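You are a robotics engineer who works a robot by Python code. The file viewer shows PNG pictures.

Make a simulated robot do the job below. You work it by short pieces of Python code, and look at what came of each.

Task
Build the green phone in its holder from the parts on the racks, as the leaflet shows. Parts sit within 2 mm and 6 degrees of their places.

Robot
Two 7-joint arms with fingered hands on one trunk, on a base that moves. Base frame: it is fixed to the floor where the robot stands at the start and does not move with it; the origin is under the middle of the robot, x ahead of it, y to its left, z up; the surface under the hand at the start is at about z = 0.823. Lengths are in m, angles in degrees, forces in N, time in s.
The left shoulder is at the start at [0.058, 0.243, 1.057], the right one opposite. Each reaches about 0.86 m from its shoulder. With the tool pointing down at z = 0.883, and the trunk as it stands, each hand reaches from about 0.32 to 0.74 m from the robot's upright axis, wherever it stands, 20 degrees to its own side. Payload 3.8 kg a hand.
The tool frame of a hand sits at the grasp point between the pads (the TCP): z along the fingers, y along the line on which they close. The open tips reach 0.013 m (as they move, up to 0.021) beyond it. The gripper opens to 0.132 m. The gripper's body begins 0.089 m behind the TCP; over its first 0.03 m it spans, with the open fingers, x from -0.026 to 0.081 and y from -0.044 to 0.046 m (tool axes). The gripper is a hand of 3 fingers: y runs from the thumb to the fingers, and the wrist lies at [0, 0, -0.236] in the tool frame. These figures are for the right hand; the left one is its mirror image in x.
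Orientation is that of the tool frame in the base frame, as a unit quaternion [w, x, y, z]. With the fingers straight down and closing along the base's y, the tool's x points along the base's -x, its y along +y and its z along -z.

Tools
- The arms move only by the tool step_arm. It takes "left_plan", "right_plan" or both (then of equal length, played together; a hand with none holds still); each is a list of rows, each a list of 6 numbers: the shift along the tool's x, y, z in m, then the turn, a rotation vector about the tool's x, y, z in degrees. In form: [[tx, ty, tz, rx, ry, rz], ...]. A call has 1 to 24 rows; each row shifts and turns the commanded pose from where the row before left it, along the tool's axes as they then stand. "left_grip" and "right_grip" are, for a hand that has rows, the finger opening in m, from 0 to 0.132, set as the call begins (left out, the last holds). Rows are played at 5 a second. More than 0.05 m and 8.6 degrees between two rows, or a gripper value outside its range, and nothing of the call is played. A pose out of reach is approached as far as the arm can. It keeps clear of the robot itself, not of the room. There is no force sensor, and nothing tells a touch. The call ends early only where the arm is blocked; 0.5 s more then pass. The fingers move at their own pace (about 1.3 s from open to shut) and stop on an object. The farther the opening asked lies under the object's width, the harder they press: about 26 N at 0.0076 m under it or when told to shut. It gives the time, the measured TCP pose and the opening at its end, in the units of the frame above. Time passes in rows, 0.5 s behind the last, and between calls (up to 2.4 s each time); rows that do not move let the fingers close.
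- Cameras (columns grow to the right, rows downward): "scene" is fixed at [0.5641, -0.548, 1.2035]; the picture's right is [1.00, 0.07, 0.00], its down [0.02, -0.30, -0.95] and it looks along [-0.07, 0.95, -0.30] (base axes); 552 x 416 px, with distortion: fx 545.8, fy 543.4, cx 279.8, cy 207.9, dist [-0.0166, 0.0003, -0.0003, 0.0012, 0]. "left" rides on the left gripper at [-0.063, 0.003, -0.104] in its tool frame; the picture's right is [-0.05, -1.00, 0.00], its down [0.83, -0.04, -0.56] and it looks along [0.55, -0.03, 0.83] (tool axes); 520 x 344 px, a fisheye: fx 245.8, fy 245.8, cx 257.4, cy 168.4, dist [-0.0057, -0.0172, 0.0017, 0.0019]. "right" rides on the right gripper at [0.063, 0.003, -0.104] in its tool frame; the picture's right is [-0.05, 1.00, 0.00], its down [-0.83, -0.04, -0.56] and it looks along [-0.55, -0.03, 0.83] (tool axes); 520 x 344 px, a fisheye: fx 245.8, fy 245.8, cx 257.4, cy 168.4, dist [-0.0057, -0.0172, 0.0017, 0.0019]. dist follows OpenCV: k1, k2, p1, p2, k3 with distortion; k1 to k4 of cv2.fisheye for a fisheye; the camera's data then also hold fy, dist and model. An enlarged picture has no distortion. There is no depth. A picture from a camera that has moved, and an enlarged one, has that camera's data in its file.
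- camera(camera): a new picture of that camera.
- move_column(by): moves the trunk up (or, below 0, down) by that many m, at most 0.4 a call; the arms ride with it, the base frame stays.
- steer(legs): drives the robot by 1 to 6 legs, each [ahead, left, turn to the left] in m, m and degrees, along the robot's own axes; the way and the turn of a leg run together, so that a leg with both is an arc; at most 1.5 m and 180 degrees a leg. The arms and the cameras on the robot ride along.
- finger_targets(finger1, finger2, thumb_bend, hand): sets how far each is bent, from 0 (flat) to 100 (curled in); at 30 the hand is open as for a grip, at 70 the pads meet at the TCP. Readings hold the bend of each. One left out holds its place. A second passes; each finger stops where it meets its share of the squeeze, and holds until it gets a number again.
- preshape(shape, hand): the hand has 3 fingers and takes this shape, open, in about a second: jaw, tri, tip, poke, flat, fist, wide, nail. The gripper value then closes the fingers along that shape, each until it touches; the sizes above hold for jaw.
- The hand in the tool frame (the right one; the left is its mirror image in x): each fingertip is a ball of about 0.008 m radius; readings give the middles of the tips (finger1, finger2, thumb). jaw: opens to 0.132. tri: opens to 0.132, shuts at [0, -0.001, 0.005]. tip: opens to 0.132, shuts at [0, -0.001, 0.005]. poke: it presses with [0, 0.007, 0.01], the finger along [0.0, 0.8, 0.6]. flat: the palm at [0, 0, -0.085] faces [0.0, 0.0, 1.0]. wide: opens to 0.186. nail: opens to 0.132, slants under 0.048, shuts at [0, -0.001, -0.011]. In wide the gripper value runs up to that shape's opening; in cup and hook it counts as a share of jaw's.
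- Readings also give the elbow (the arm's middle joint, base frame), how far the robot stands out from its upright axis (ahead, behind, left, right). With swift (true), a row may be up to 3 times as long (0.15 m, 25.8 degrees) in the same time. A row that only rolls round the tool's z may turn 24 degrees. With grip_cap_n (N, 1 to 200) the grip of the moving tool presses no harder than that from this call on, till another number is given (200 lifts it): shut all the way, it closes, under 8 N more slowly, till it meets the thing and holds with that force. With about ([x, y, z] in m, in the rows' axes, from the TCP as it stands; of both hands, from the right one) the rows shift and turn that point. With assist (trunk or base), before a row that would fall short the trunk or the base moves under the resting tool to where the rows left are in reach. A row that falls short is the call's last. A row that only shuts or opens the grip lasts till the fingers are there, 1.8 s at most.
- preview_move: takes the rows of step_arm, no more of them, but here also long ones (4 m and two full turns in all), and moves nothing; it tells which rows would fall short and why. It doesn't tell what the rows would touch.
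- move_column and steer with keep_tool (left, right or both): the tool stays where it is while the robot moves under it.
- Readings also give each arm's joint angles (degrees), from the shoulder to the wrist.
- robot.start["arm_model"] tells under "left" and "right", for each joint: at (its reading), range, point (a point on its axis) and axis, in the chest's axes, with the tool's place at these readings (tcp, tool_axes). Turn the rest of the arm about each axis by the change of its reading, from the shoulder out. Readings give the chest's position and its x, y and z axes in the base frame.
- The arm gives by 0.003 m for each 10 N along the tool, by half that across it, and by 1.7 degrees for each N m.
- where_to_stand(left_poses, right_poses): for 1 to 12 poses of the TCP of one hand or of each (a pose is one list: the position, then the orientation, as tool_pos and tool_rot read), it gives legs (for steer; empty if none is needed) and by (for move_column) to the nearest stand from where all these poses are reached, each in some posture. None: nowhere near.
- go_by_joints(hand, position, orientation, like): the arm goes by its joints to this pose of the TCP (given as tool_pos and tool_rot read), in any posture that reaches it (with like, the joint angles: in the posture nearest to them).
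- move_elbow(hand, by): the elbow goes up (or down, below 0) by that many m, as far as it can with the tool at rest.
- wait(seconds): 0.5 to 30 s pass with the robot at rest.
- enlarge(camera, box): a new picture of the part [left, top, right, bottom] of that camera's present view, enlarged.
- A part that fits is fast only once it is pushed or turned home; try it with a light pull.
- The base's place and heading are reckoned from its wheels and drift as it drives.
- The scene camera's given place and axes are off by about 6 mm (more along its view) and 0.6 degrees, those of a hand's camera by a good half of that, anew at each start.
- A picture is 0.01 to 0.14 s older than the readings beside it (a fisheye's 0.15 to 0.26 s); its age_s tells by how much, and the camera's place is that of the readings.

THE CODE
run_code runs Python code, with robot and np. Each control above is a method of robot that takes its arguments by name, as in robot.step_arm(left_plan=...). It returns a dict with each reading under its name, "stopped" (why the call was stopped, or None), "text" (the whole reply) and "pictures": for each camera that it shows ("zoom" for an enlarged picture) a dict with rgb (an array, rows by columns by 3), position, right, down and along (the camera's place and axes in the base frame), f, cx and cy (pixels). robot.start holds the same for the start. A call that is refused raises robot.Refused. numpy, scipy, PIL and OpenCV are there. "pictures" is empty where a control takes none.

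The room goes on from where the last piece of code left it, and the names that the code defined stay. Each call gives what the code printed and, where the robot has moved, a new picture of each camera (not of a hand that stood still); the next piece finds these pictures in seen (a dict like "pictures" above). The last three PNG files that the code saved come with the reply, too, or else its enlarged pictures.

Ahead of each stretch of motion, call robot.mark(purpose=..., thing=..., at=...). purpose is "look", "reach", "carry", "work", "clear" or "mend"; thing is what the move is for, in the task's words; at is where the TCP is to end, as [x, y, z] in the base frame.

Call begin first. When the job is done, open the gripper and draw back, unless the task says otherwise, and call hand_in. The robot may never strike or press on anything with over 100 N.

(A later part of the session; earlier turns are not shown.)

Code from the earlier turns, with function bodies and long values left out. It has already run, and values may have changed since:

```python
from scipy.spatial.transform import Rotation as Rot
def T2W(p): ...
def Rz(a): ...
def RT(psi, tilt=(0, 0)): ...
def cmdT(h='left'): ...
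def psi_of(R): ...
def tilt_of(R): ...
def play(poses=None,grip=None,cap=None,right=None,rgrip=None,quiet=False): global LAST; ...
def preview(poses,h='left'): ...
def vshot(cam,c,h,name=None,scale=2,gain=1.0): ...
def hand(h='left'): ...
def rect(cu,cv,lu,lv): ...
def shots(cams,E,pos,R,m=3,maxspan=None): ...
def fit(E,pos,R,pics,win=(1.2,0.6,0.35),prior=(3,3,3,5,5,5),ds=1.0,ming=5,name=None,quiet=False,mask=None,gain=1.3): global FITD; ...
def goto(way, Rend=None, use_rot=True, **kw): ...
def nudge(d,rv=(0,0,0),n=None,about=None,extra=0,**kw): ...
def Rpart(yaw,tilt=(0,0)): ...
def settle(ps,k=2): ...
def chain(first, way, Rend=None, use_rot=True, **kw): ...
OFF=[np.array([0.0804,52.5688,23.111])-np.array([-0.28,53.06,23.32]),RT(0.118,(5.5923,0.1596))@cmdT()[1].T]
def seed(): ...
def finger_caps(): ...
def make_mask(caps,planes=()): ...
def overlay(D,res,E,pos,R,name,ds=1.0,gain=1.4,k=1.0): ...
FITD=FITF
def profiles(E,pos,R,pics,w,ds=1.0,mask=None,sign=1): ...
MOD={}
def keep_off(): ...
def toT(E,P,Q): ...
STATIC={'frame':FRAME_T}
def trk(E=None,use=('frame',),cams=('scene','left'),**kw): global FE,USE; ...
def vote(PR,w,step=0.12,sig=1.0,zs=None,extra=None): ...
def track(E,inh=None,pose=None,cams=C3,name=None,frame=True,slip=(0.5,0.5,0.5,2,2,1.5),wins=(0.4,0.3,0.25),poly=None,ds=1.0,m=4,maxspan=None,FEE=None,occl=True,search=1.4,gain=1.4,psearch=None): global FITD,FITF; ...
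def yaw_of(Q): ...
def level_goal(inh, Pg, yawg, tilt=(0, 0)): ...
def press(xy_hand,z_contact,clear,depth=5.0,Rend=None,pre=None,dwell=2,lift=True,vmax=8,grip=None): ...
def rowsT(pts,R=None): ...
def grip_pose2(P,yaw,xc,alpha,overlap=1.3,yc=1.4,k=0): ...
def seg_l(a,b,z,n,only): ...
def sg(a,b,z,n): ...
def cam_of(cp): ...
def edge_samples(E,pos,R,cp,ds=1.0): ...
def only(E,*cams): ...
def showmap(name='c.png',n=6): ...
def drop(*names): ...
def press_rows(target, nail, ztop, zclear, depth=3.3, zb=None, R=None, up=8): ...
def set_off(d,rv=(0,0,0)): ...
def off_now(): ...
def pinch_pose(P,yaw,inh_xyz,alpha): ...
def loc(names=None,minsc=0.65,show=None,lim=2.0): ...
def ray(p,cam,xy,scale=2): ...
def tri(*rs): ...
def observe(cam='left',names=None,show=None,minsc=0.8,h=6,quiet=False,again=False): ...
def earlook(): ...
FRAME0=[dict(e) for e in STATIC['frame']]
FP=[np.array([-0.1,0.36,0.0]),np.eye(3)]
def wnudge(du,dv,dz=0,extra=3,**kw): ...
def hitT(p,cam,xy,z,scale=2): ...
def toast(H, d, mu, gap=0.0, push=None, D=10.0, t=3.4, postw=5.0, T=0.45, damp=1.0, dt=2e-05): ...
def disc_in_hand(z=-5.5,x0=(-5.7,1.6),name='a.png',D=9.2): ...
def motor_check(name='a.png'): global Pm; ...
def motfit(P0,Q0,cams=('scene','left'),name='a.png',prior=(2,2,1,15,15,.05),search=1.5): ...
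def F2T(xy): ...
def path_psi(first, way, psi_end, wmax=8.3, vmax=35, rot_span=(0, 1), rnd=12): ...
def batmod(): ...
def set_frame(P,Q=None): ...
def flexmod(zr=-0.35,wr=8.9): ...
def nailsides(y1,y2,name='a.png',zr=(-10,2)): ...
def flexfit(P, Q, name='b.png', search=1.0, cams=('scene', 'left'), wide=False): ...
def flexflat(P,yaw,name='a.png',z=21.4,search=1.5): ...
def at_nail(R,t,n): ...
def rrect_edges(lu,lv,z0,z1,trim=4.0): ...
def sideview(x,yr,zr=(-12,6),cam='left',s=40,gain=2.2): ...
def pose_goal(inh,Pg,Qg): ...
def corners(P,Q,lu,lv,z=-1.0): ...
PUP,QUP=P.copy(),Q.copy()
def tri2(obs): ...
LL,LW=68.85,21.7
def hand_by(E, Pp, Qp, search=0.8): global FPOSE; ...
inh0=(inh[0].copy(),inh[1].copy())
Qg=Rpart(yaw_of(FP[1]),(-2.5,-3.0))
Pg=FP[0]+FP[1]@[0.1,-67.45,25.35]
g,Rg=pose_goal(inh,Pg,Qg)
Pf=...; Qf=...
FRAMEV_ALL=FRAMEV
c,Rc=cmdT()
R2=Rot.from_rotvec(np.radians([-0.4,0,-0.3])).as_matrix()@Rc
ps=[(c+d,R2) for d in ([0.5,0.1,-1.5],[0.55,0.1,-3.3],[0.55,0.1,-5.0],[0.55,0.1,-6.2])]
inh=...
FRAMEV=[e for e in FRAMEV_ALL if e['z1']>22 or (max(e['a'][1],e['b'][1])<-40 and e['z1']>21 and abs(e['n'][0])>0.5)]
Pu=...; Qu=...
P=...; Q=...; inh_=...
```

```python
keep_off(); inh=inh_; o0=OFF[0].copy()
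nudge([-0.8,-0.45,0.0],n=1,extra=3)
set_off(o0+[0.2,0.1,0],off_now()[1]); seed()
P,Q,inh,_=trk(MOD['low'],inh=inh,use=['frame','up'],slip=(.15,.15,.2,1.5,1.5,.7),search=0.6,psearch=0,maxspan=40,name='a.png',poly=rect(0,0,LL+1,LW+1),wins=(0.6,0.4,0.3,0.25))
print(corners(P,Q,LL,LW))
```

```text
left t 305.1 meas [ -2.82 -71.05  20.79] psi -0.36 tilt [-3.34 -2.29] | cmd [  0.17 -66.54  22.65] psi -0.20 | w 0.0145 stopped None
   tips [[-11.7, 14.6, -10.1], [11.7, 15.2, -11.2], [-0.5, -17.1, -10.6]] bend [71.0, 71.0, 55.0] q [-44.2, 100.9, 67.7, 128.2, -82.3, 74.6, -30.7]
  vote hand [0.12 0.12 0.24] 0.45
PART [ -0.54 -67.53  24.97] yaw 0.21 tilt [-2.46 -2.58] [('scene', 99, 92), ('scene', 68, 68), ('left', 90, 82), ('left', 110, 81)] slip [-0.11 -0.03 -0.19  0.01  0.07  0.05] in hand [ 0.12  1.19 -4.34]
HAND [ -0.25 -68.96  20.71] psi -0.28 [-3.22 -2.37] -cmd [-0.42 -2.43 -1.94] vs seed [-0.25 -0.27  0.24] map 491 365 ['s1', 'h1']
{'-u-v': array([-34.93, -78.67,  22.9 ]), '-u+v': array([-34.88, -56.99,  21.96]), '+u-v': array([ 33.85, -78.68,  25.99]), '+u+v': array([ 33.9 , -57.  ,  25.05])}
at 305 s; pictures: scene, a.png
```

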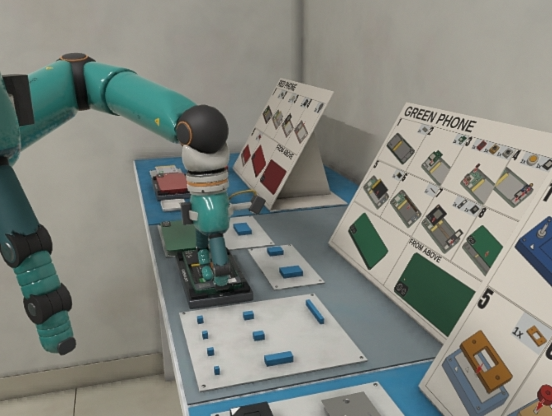

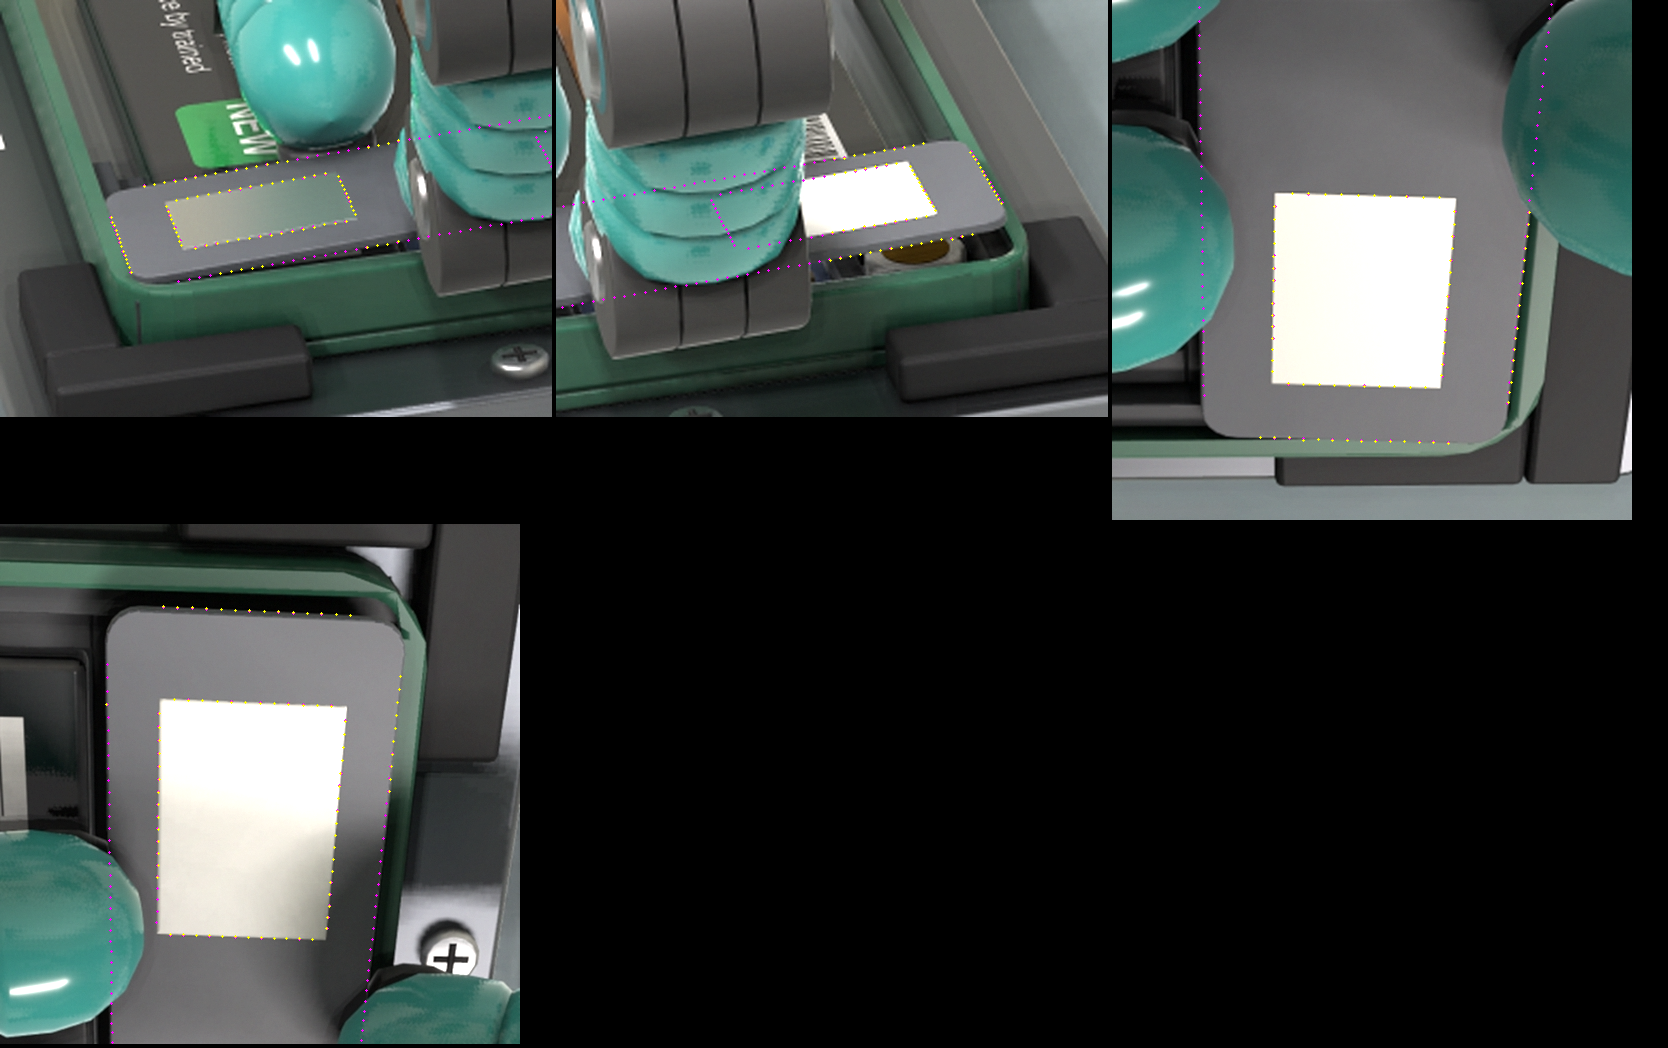

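```python
keep_off()
robot.mark(purpose='clear',thing='lower inner cover',at=T2W(hand()[0]+[0,0,7]).tolist())
c,Rc=cmdT()
play([(c,Rc),(c,Rc),(c+[0,0,3],Rc),(c+[0,0,7],Rc),(c+[0,0,7],Rc),(c+[0,0,7],Rc)],grip=19,cap=200)
Pf,Qf,_,_=track([e for e in FRAME0 if e['z1']>22],pose=(FP[0].copy(),FP[1].copy()),cams=['scene'],frame=False,maxspan=45,slip=(1,1,.01,.01,.01,.5),search=0); set_frame(Pf,Qf)
set_off(OFF[0]+[0,0,0.7],off_now()[1]); seed()
P,Q,_,_=trk(MOD['low'][4:]+MOD['low'][1:2]+only([MOD['low'][i] for i in (0,2,3)],'left'),pose=(FP[0]+FP[1]@[-0.3,-67.8,22.85],FP[1].copy()),use=['frame','up'],slip=(1,1,1,3,2,1),search=0.8,psearch=1.0,maxspan=40,name='a.png',poly=rect(0,0,LL+1,LW+1),wins=(0.5,0.4,0.3,0.25),ds=0.6)
print(corners(P,Q,LL,LW))
vshot('scene',[-22,-67,23],[16,13,2],'b.png',gain=1.8)
vshot('scene',[22,-67,23],[16,13,2],'c.png',gain=1.8)
```

```text
left t 306.9 meas [ -3.03 -69.05  29.99] psi -0.36 tilt [-3.34 -2.29] | cmd [  0.17 -66.54  29.65] psi -0.20 | w 0.0183 stopped None
   tips [[-12.1, 18.3, -9.8], [11.9, 16.6, -10.1], [0.1, -19.5, -10.9]] bend [70.0, 70.0, 54.0] q [-43.4, 100.4, 68.5, 128.1, -81.4, 76.0, -31.0]
PART [-0.48  0.15  0.  ] yaw 0.04 tilt [-0.01 -0.01] [('scene', 51, 50), ('scene', 42, 42), ('scene', 42, 42), ('scene', 44, 44), ('scene', 48, 47), ('scene', 42, 15), ('scene', 28, 4)] slip [-0.24 -0.12  0.   -0.01 -0.01 -0.18] in hand [ 1.3  70.14 23.66]
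HAND [ -0.58 -68.56  27.58] psi -0.35 [-3.22 -2.37] -cmd [-0.75 -2.02 -2.08] vs seed [-0.33  0.4  -0.13] map 0 0 ['s1', 'm4', 'h1']
  vote part [0.56 0.68 0.08] 0.22
PART [ -0.36 -67.08  22.83] yaw 0.22 tilt [ 2.02 -0.09] [('scene', 53, 23), ('scene', 38, 22), ('left', 141, 103), ('left', 114, 90)] slip [ 0.37  0.58 -0.02  2.02 -0.09  0.18] in hand [-0.04  1.62  4.8 ]
HAND [ -0.61 -68.42  27.71] psi -0.32 [-3.29 -2.4 ] -cmd [-0.78 -1.88 -1.95] vs seed [-0.36  0.54 -0.7 ] map 536 462 ['s1', 'm4', 'h1']
{'-u-v': array([-34.32, -78.14,  21.39]), '-u+v': array([-34.39, -56.45,  22.16]), '+u-v': array([ 34.53, -77.92,  21.5 ]), '+u+v': array([ 34.46, -56.24,  22.27])}
at 307 s; pictures: scene, left, a.png, b.png, c.png
```

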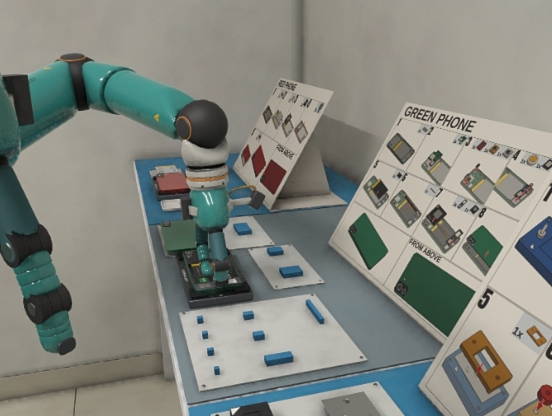

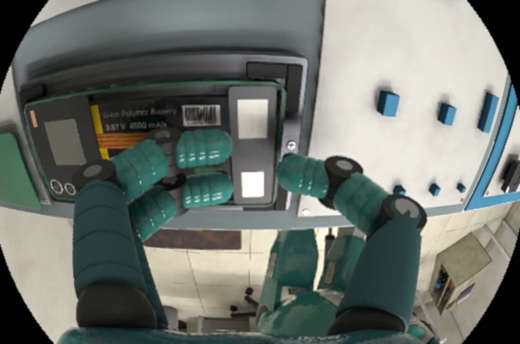

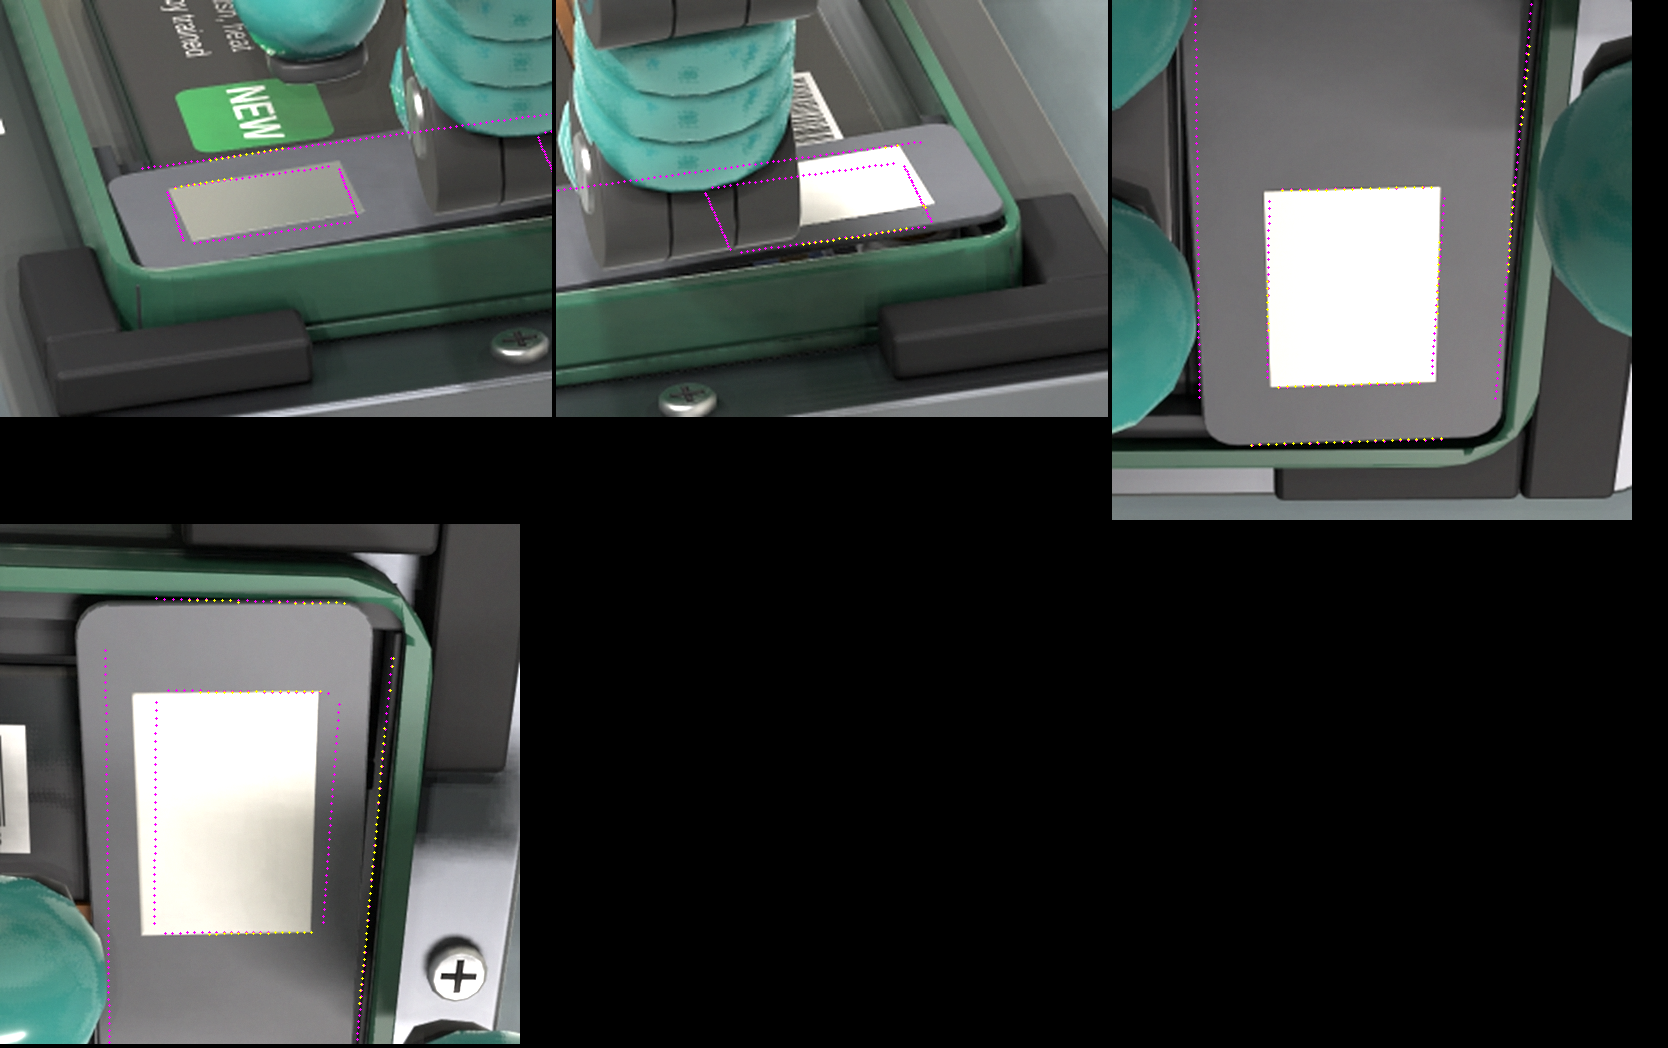

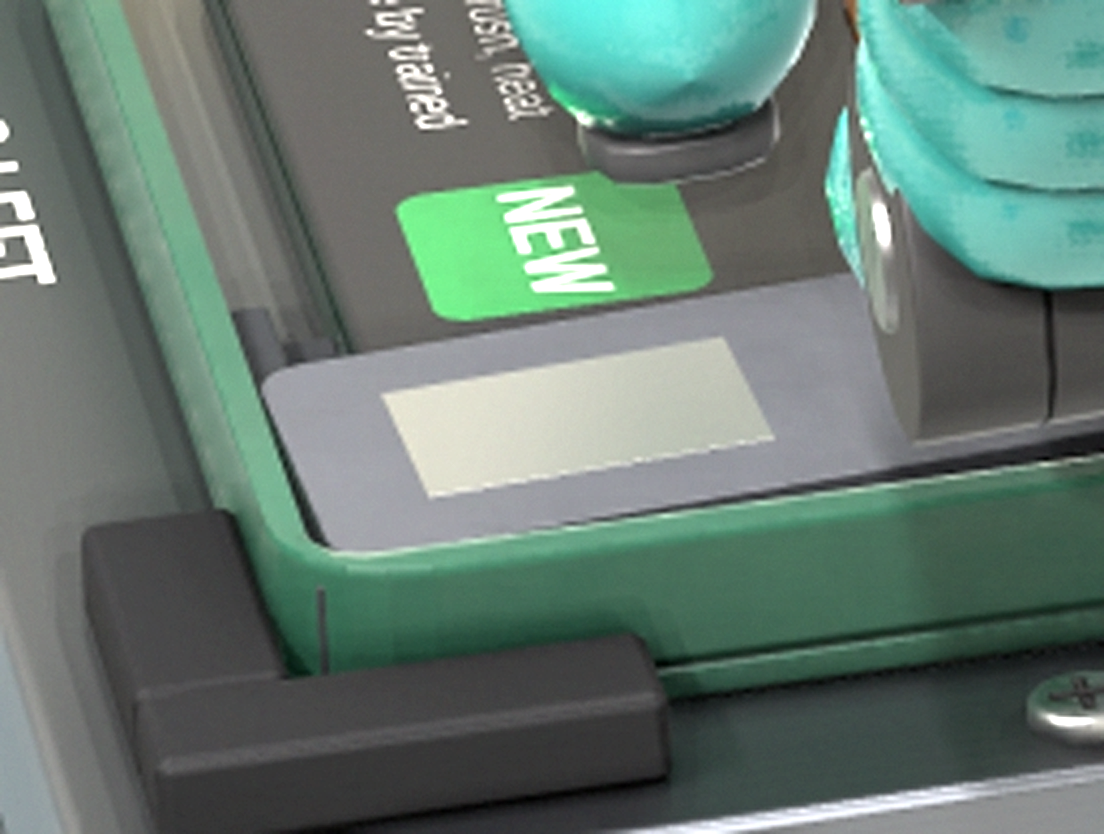

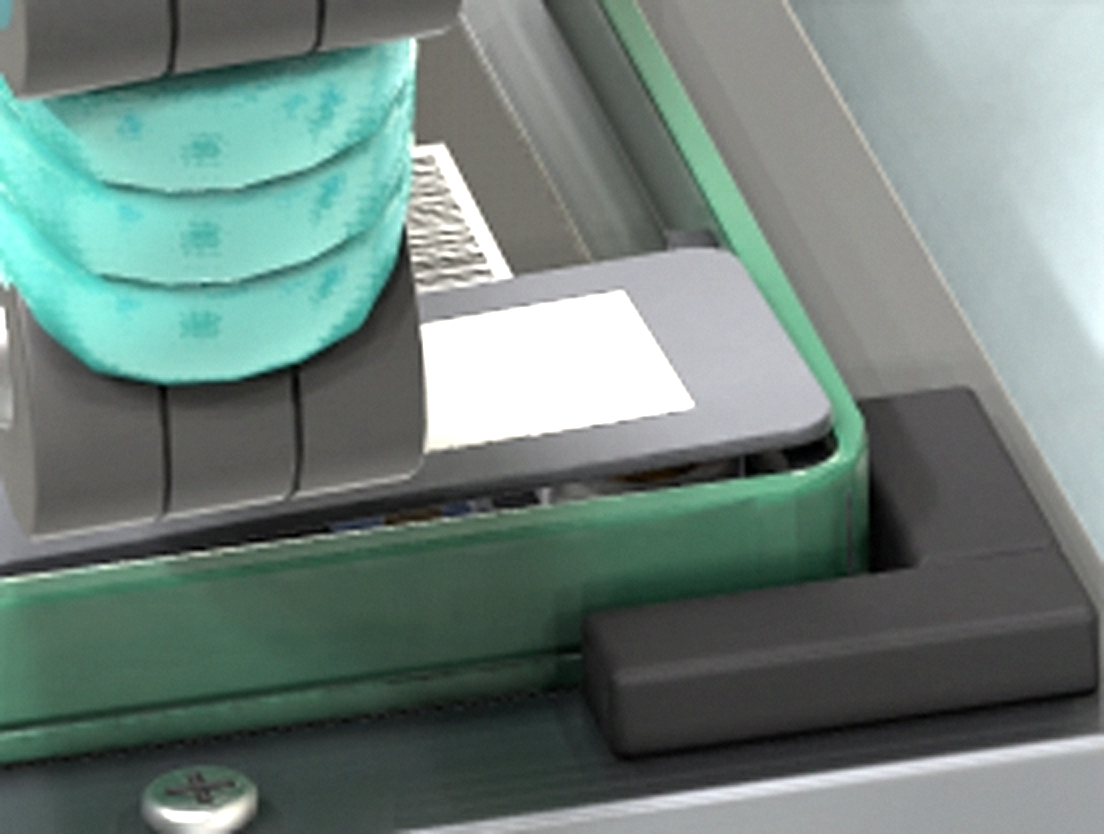

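```python
keep_off()
Em=MOD['low'][4:]+MOD['low'][1:2]+only([MOD['low'][i] for i in (0,2,3)],'left')
best=None; P0=np.array([-0.1,-66.6,23.5]); pics=shots(('scene','left'),Em,P0,np.eye(3),m=5,maxspan=42); mk=make_mask(finger_caps())
for yw in np.arange(1.2,3.1,0.4):
  for rl in (0,-0.6,-1.2):
    Q2=Rpart(yw,(0,rl)); t,sc=vote(profiles(Em,P0,Q2,pics,1.2,0.8,mk),1.2)
    if best is None or sc>best[0]: best=(sc,P0+t,Q2,yw,rl)
print(best[0],best[1],best[3:])
P,Q=fit(Em,best[1],best[2],pics,win=(0.5,0.4,0.3,0.25),prior=(1,1,1,3,2,1),ds=0.6,ming=3,mask=None)
overlay(*FITD,Em,P,Q,'a.png',0.6,gain=1.2)
print(corners(P,Q,LL,LW))
vshot('left',[32,-67,23],[6,14,2],'b.png',gain=2.0)
vshot('left',[-32,-67,23],[6,14,2],'c.png',gain=2.0)
```

```text
0.581534514524817 [ -0.1  -66.24  23.62] (np.float64(2.4000000000000004), -1.2)
fit [ -0.04 -66.27  23.6 ] yaw 2.29 tilt [-0.26 -1.07] [('scene', 133, 113), ('scene', 108, 97), ('left', 213, 180), ('left', 213, 148)]
{'-u-v': array([-33.56, -78.61,  22.02]), '-u+v': array([-34.41, -56.93,  21.9 ]), '+u-v': array([ 35.22, -75.91,  23.29]), '+u+v': array([ 34.38, -54.23,  23.18])}
at 307 s; pictures: a.png, b.png, c.png
```

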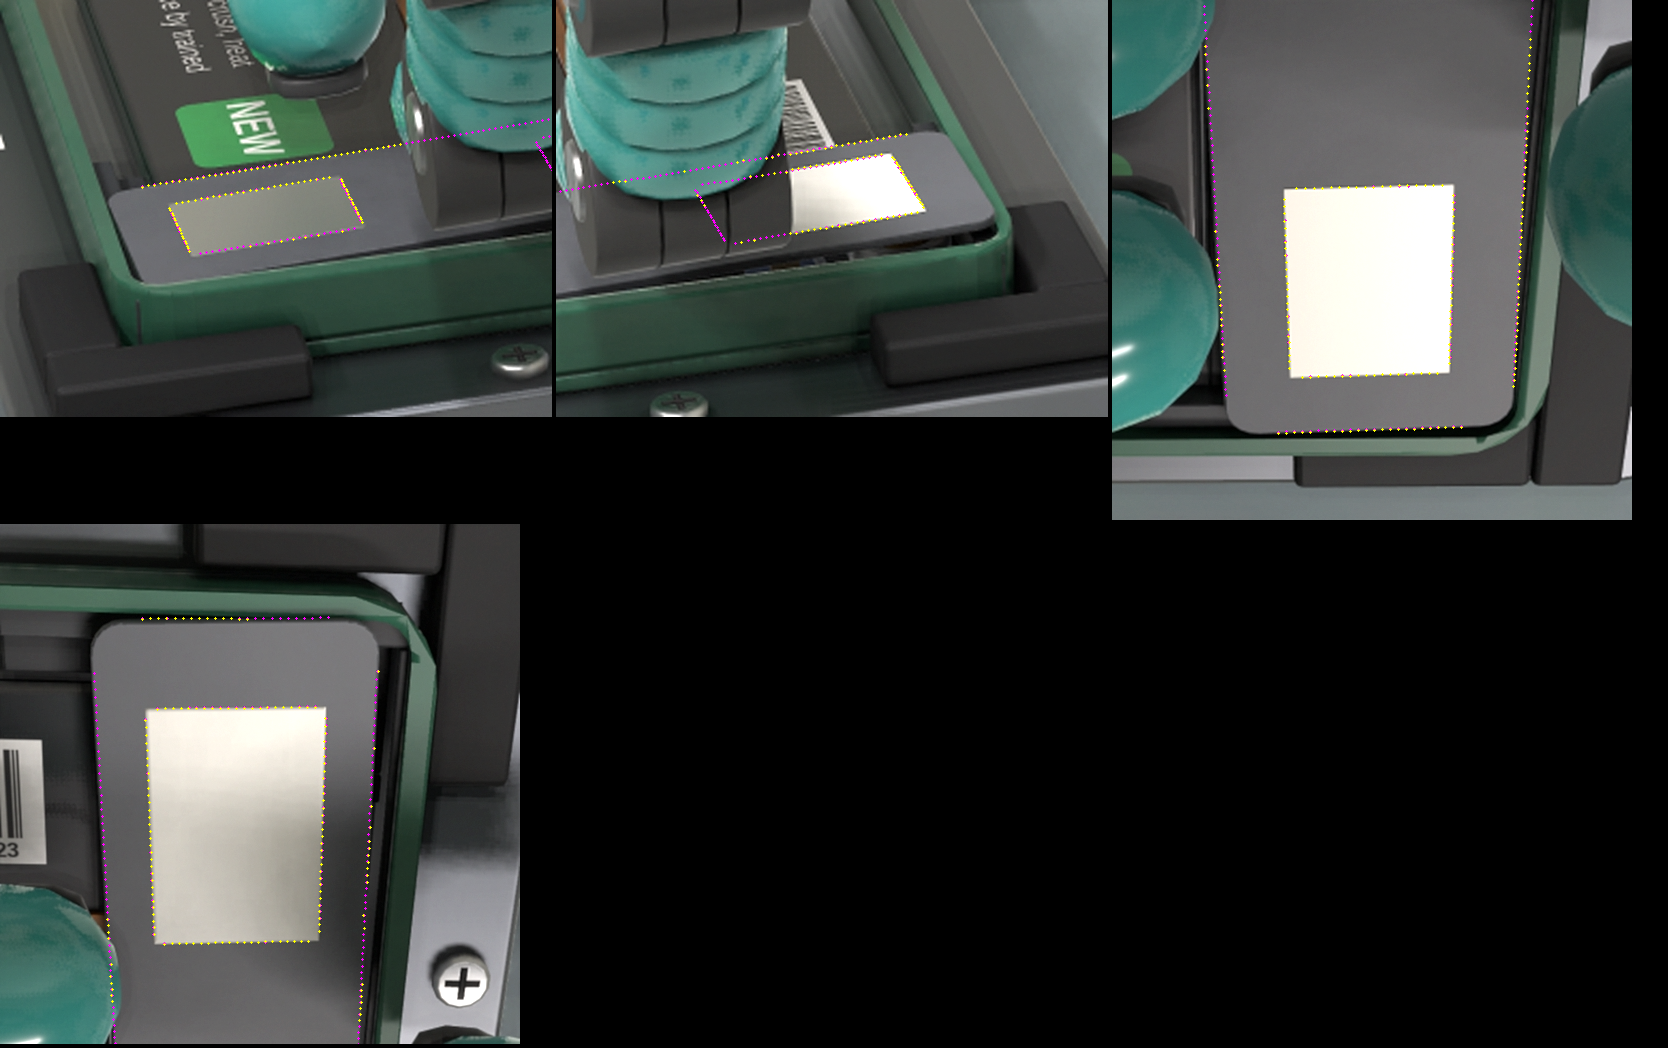

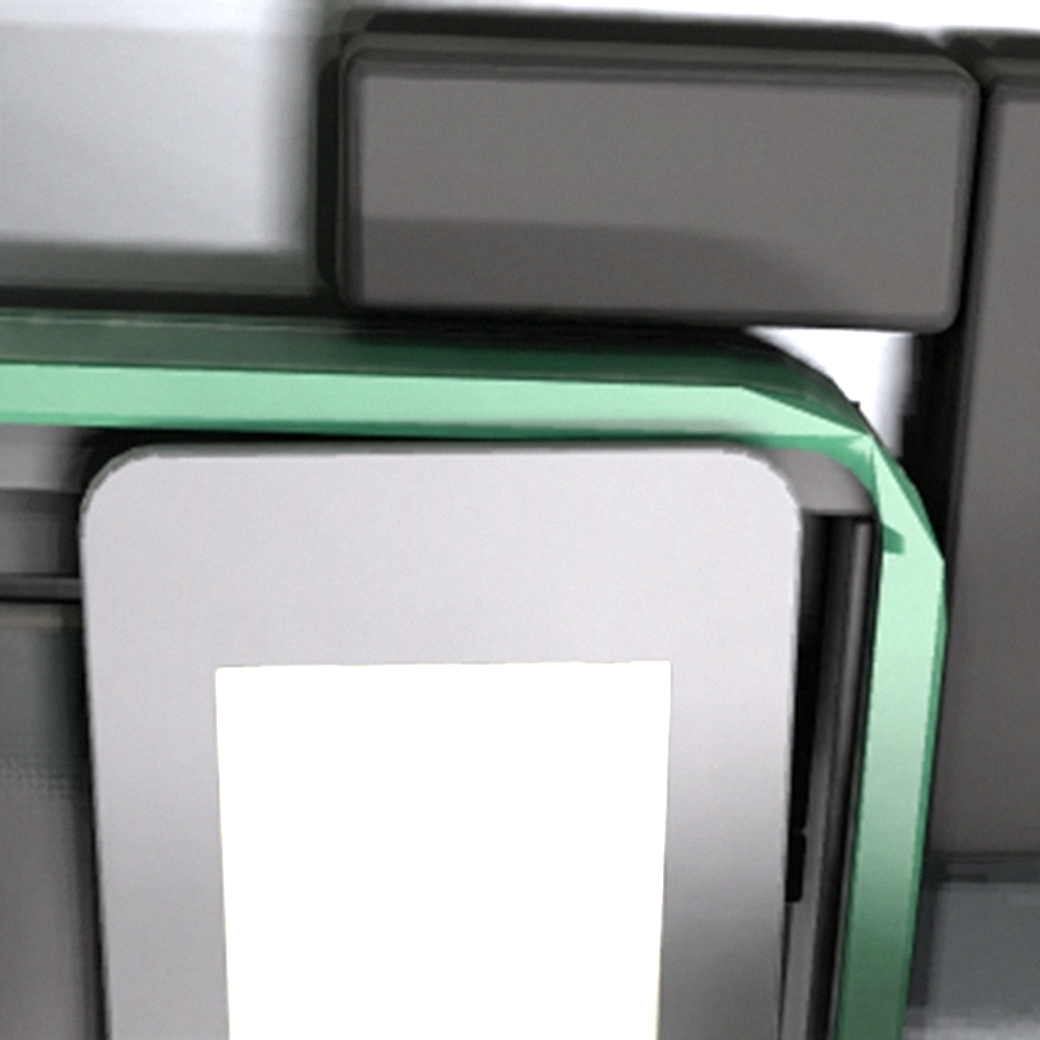

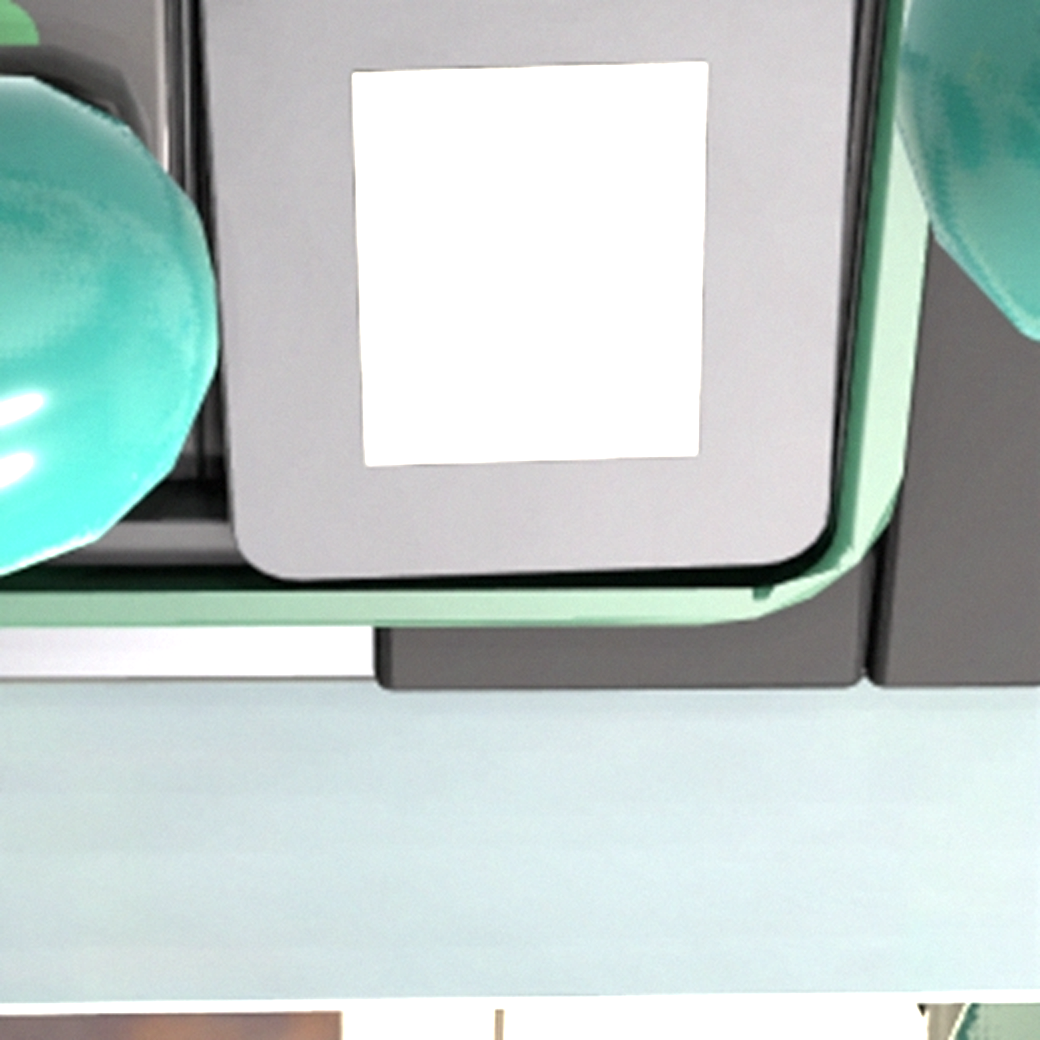

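```python
set_off((-0.6,-2.2,-2.1),off_now()[1])
Rg=RT(0.0,(0.0,-1.0))
g0=np.array([6.6,-69.2,19.0]); g1=np.array([3.2,-73.9,19.0])
robot.mark(purpose='mend',thing='lower inner cover',at=T2W(g1).tolist())
ps=goto([[g0[0],g0[1],25.0],[g0[0],g0[1],22.0]],Rg,vmax=5,rnd=3)
ps+=rowsT([g0+[0,0,1.2],g0]+[g0+(g1-g0)*f for f in (0.1,0.35,0.6,0.8,1.0)],Rg)
ps=settle(ps,3); preview(ps); play(ps,grip=24)
Pf,Qf,_,_=track([e for e in FRAME0 if e['z1']>22],pose=(FP[0].copy(),FP[1].copy()),cams=['scene'],frame=False,maxspan=45,slip=(1,1,.01,.01,.01,.5),search=0); set_frame(Pf,Qf)
seed(); trk(None,use=['frame'],search=1.0)
def lowfit(P0,yaws,rolls=(0,-0.6,-1.2),name='a.png'):
    P0=np.array(P0,float); best=None; pics=shots(('scene','left'),Em,P0,np.eye(3),m=5,maxspan=42); mk=make_mask(finger_caps())
    for yw in yaws:
      for rl in rolls:
        Q2=Rpart(yw,(0,rl)); t,sc=vote(profiles(Em,P0,Q2,pics,1.2,0.8,mk),1.2)
        if best is None or sc>best[0]: best=(sc,P0+t,Q2,yw,rl)
    print(round(best[0],2),best[1],best[3:])
    P,Q=fit(Em,best[1],best[2],pics,win=(0.5,0.4,0.3,0.25),prior=(1,1,1,3,2,1),ds=0.6,ming=3)
    if name: overlay(*FITD,Em,P,Q,name,0.6,gain=1.2)
    print(corners(P,Q,LL,LW)); return P,Q
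P,Q=lowfit([-0.5,-67.6,23.1],np.arange(-0.8,1.7,0.4))
vshot('scene',[22,-67,23],[16,13,2],'c.png',gain=1.8)
```

```text
left t 309.6 meas [  0.58 -74.79  20.39] psi 0.17 tilt [-0.18 -1.02] | cmd [  3.8 -71.7  21.1] psi 0.13 | w 0.0239 stopped None
   tips [[-11.4, 20.2, -11.4], [11.7, 19.8, -9.7], [0.3, -22.4, -11.8]] bend [68.0, 68.0, 52.0] q [-43.8, 105.2, 67.1, 126.4, -81.9, 76.5, -27.9]
PART [-0.48 -0.52  0.  ] yaw 0.02 tilt [ 0.02 -0.  ] [('scene', 55, 55), ('scene', 42, 42), ('scene', 42, 42), ('scene', 51, 51), ('scene', 37, 37), ('scene', 25, 15)] slip [ 0.   -0.66  0.    0.02 -0.   -0.02] in hand [ 4.13 73.89 19.07]
HAND [  3.57 -74.41  19.11] psi 0.19 [ 0.03 -0.98] -cmd [-0.23 -2.71 -1.99] vs seed [ 0.37 -0.51  0.11] map 0 0 ['s1', 'm4', 'h1']

HAND [  3.52 -74.44  19.09] psi 0.20 [-0.01 -1.05] -cmd [-0.28 -2.74 -2.01] vs seed [ 0.32 -0.54  0.09] map 323 288 ['s1', 'm4', 'h1']
0.52 [ -0.5  -68.2   23.34] (np.float64(0.0), 0)
fit [ -0.52 -68.2   23.24] yaw 0.10 tilt [ 1.63 -0.08] [('scene', 134, 132), ('scene', 95, 64), ('left', 201, 191), ('left', 208, 162)]
{'-u-v': array([-34.47, -78.55,  21.88]), '-u+v': array([-34.5 , -56.86,  22.49]), '+u-v': array([ 34.38, -78.45,  21.98]), '+u+v': array([ 34.35, -56.76,  22.6 ])}
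at 310 s; pictures: scene, left, a.png, c.png
```

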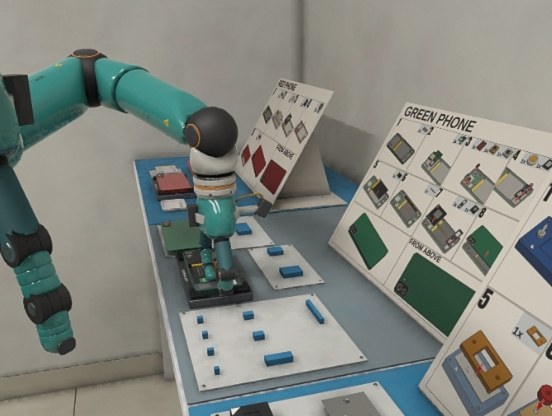

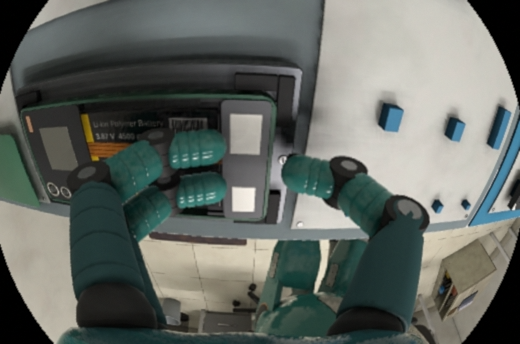

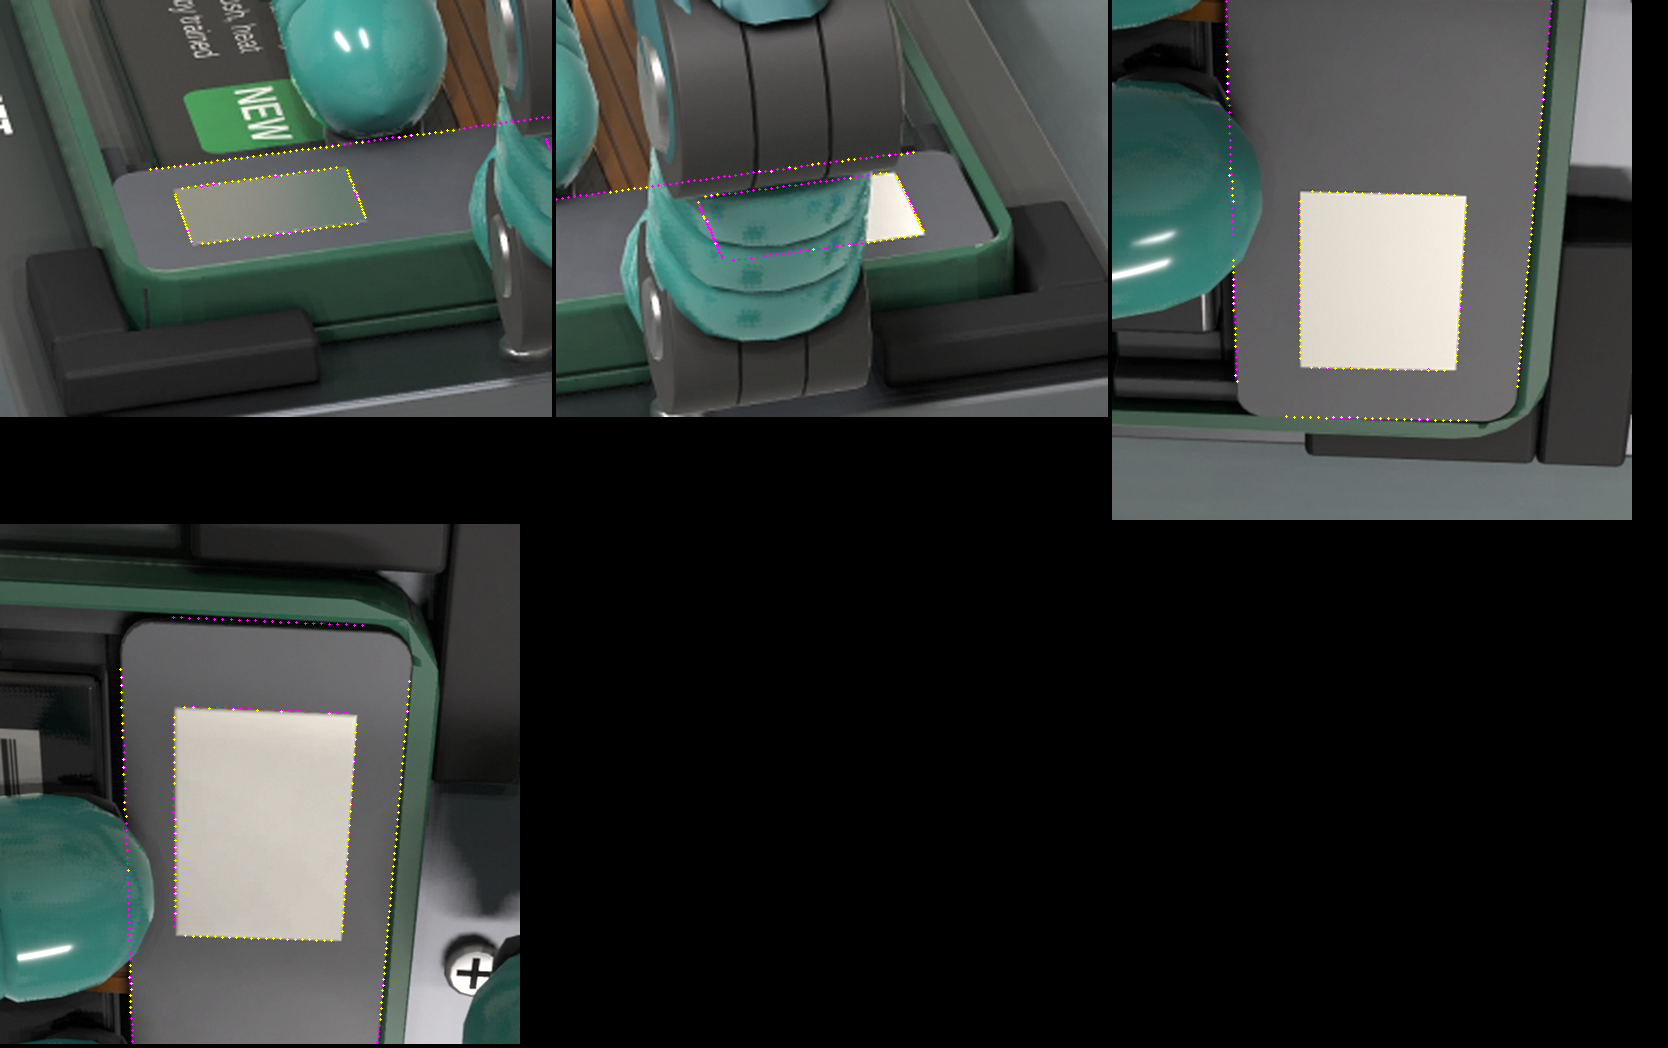

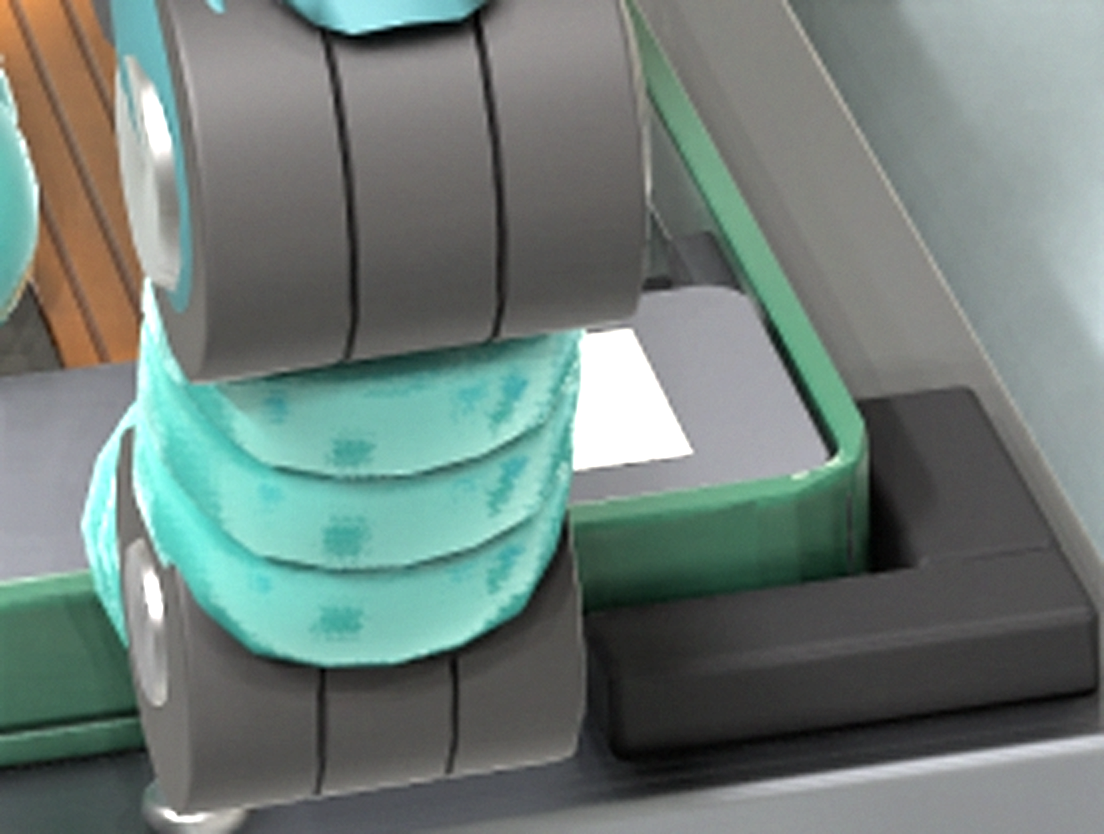

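```python
keep_off(); p,R=hand()
Rg=RT(0.0,(0.0,0.0))
robot.mark(purpose='work',thing='lower inner cover',at=T2W([-0.3,-86.8,19.7]).tolist())
c,Rc=cmdT()
ps=[(c+[0,1.8,0],Rc),(c+[0,2.2,3],Rc)]
ps=chain(ps,[[3,-73,25],[-0.3,-86.8,25],[-0.3,-86.8,22.5]],Rg,vmax=7,rnd=3)
ps+=rowsT([[-0.3,-86.8,z] for z in (20.8,19.2,17.6,16.0,14.8,14.8,14.8,17.2,20,25,31,31,31)],Rg)
print(len(ps)); preview(ps); play(ps)
Pf,Qf,_,_=track([e for e in FRAME0 if e['z1']>22],pose=(FP[0].copy(),FP[1].copy()),cams=['scene'],frame=False,maxspan=45,slip=(1,1,.01,.01,.01,.5),search=0); set_frame(Pf,Qf)
set_off(OFF[0]+[0,0,0.7],off_now()[1]); seed(); trk(None,use=['frame'],search=1.0)
P,Q=lowfit([-0.5,-68.2,22.9],np.arange(-0.8,0.9,0.4),rolls=(0,))
vshot('scene',[-22,199.5,12],[42,86,3],'b.png',gain=1.4)
vshot('left',[0,0,22],[40,84,2],'c.png',gain=1.5)
```

```text
19
left t 313.5 meas [ -1.33 -87.76  32.39] psi -0.30 tilt [-0.25 -0.07] | cmd [ -0.02 -84.06  33.01] psi -0.07 | w 0.024 stopped None
   tips [[-11.4, 20.2, -11.4], [11.4, 20.0, -10.7], [0.3, -22.4, -11.8]] bend [68.0, 68.0, 52.0] q [-41.5, 106.7, 67.6, 126.5, -79.5, 78.5, -26.8]
PART [-0.48 -0.61  0.  ] yaw 0.03 tilt [ 0.02 -0.  ] [('scene', 54, 54), ('scene', 42, 42), ('scene', 42, 42), ('scene', 49, 42), ('scene', 39, 36), ('scene', 26, 15)] slip [ 0.   -0.09  0.    0.02 -0.    0.02] in hand [ 0.23 86.   30.62]
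HAND [ -0.47 -86.63  30.59] psi -0.16 [0.02 0.02] -cmd [-0.45 -2.56 -2.42] vs seed [-0.17  0.17 -0.41] map 0 0 ['s1', 'h1']
  vote hand [ 0.08 -0.04 -0.28] 0.31
HAND [ -0.4  -86.61  30.77] psi -0.25 [-0.08 -0.09] -cmd [-0.38 -2.55 -2.23] vs seed [-0.1   0.19 -0.93] map 274 243 ['s1', 'h1']
0.63 [ -0.26 -67.96  23.02] (np.float64(0.0), 0)
fit [ -0.21 -68.    23.03] yaw 0.13 tilt [ 0.04 -0.02] [('scene', 139, 139), ('scene', 87, 72), ('left', 143, 131), ('left', 210, 175)]
{'-u-v': array([-34.18, -78.3 ,  22.  ]), '-u+v': array([-34.22, -56.6 ,  22.02]), '+u-v': array([ 34.67, -78.18,  22.03]), '+u+v': array([ 34.63, -56.48,  22.05])}
at 314 s; pictures: scene, left, a.png, b.png, c.png
```

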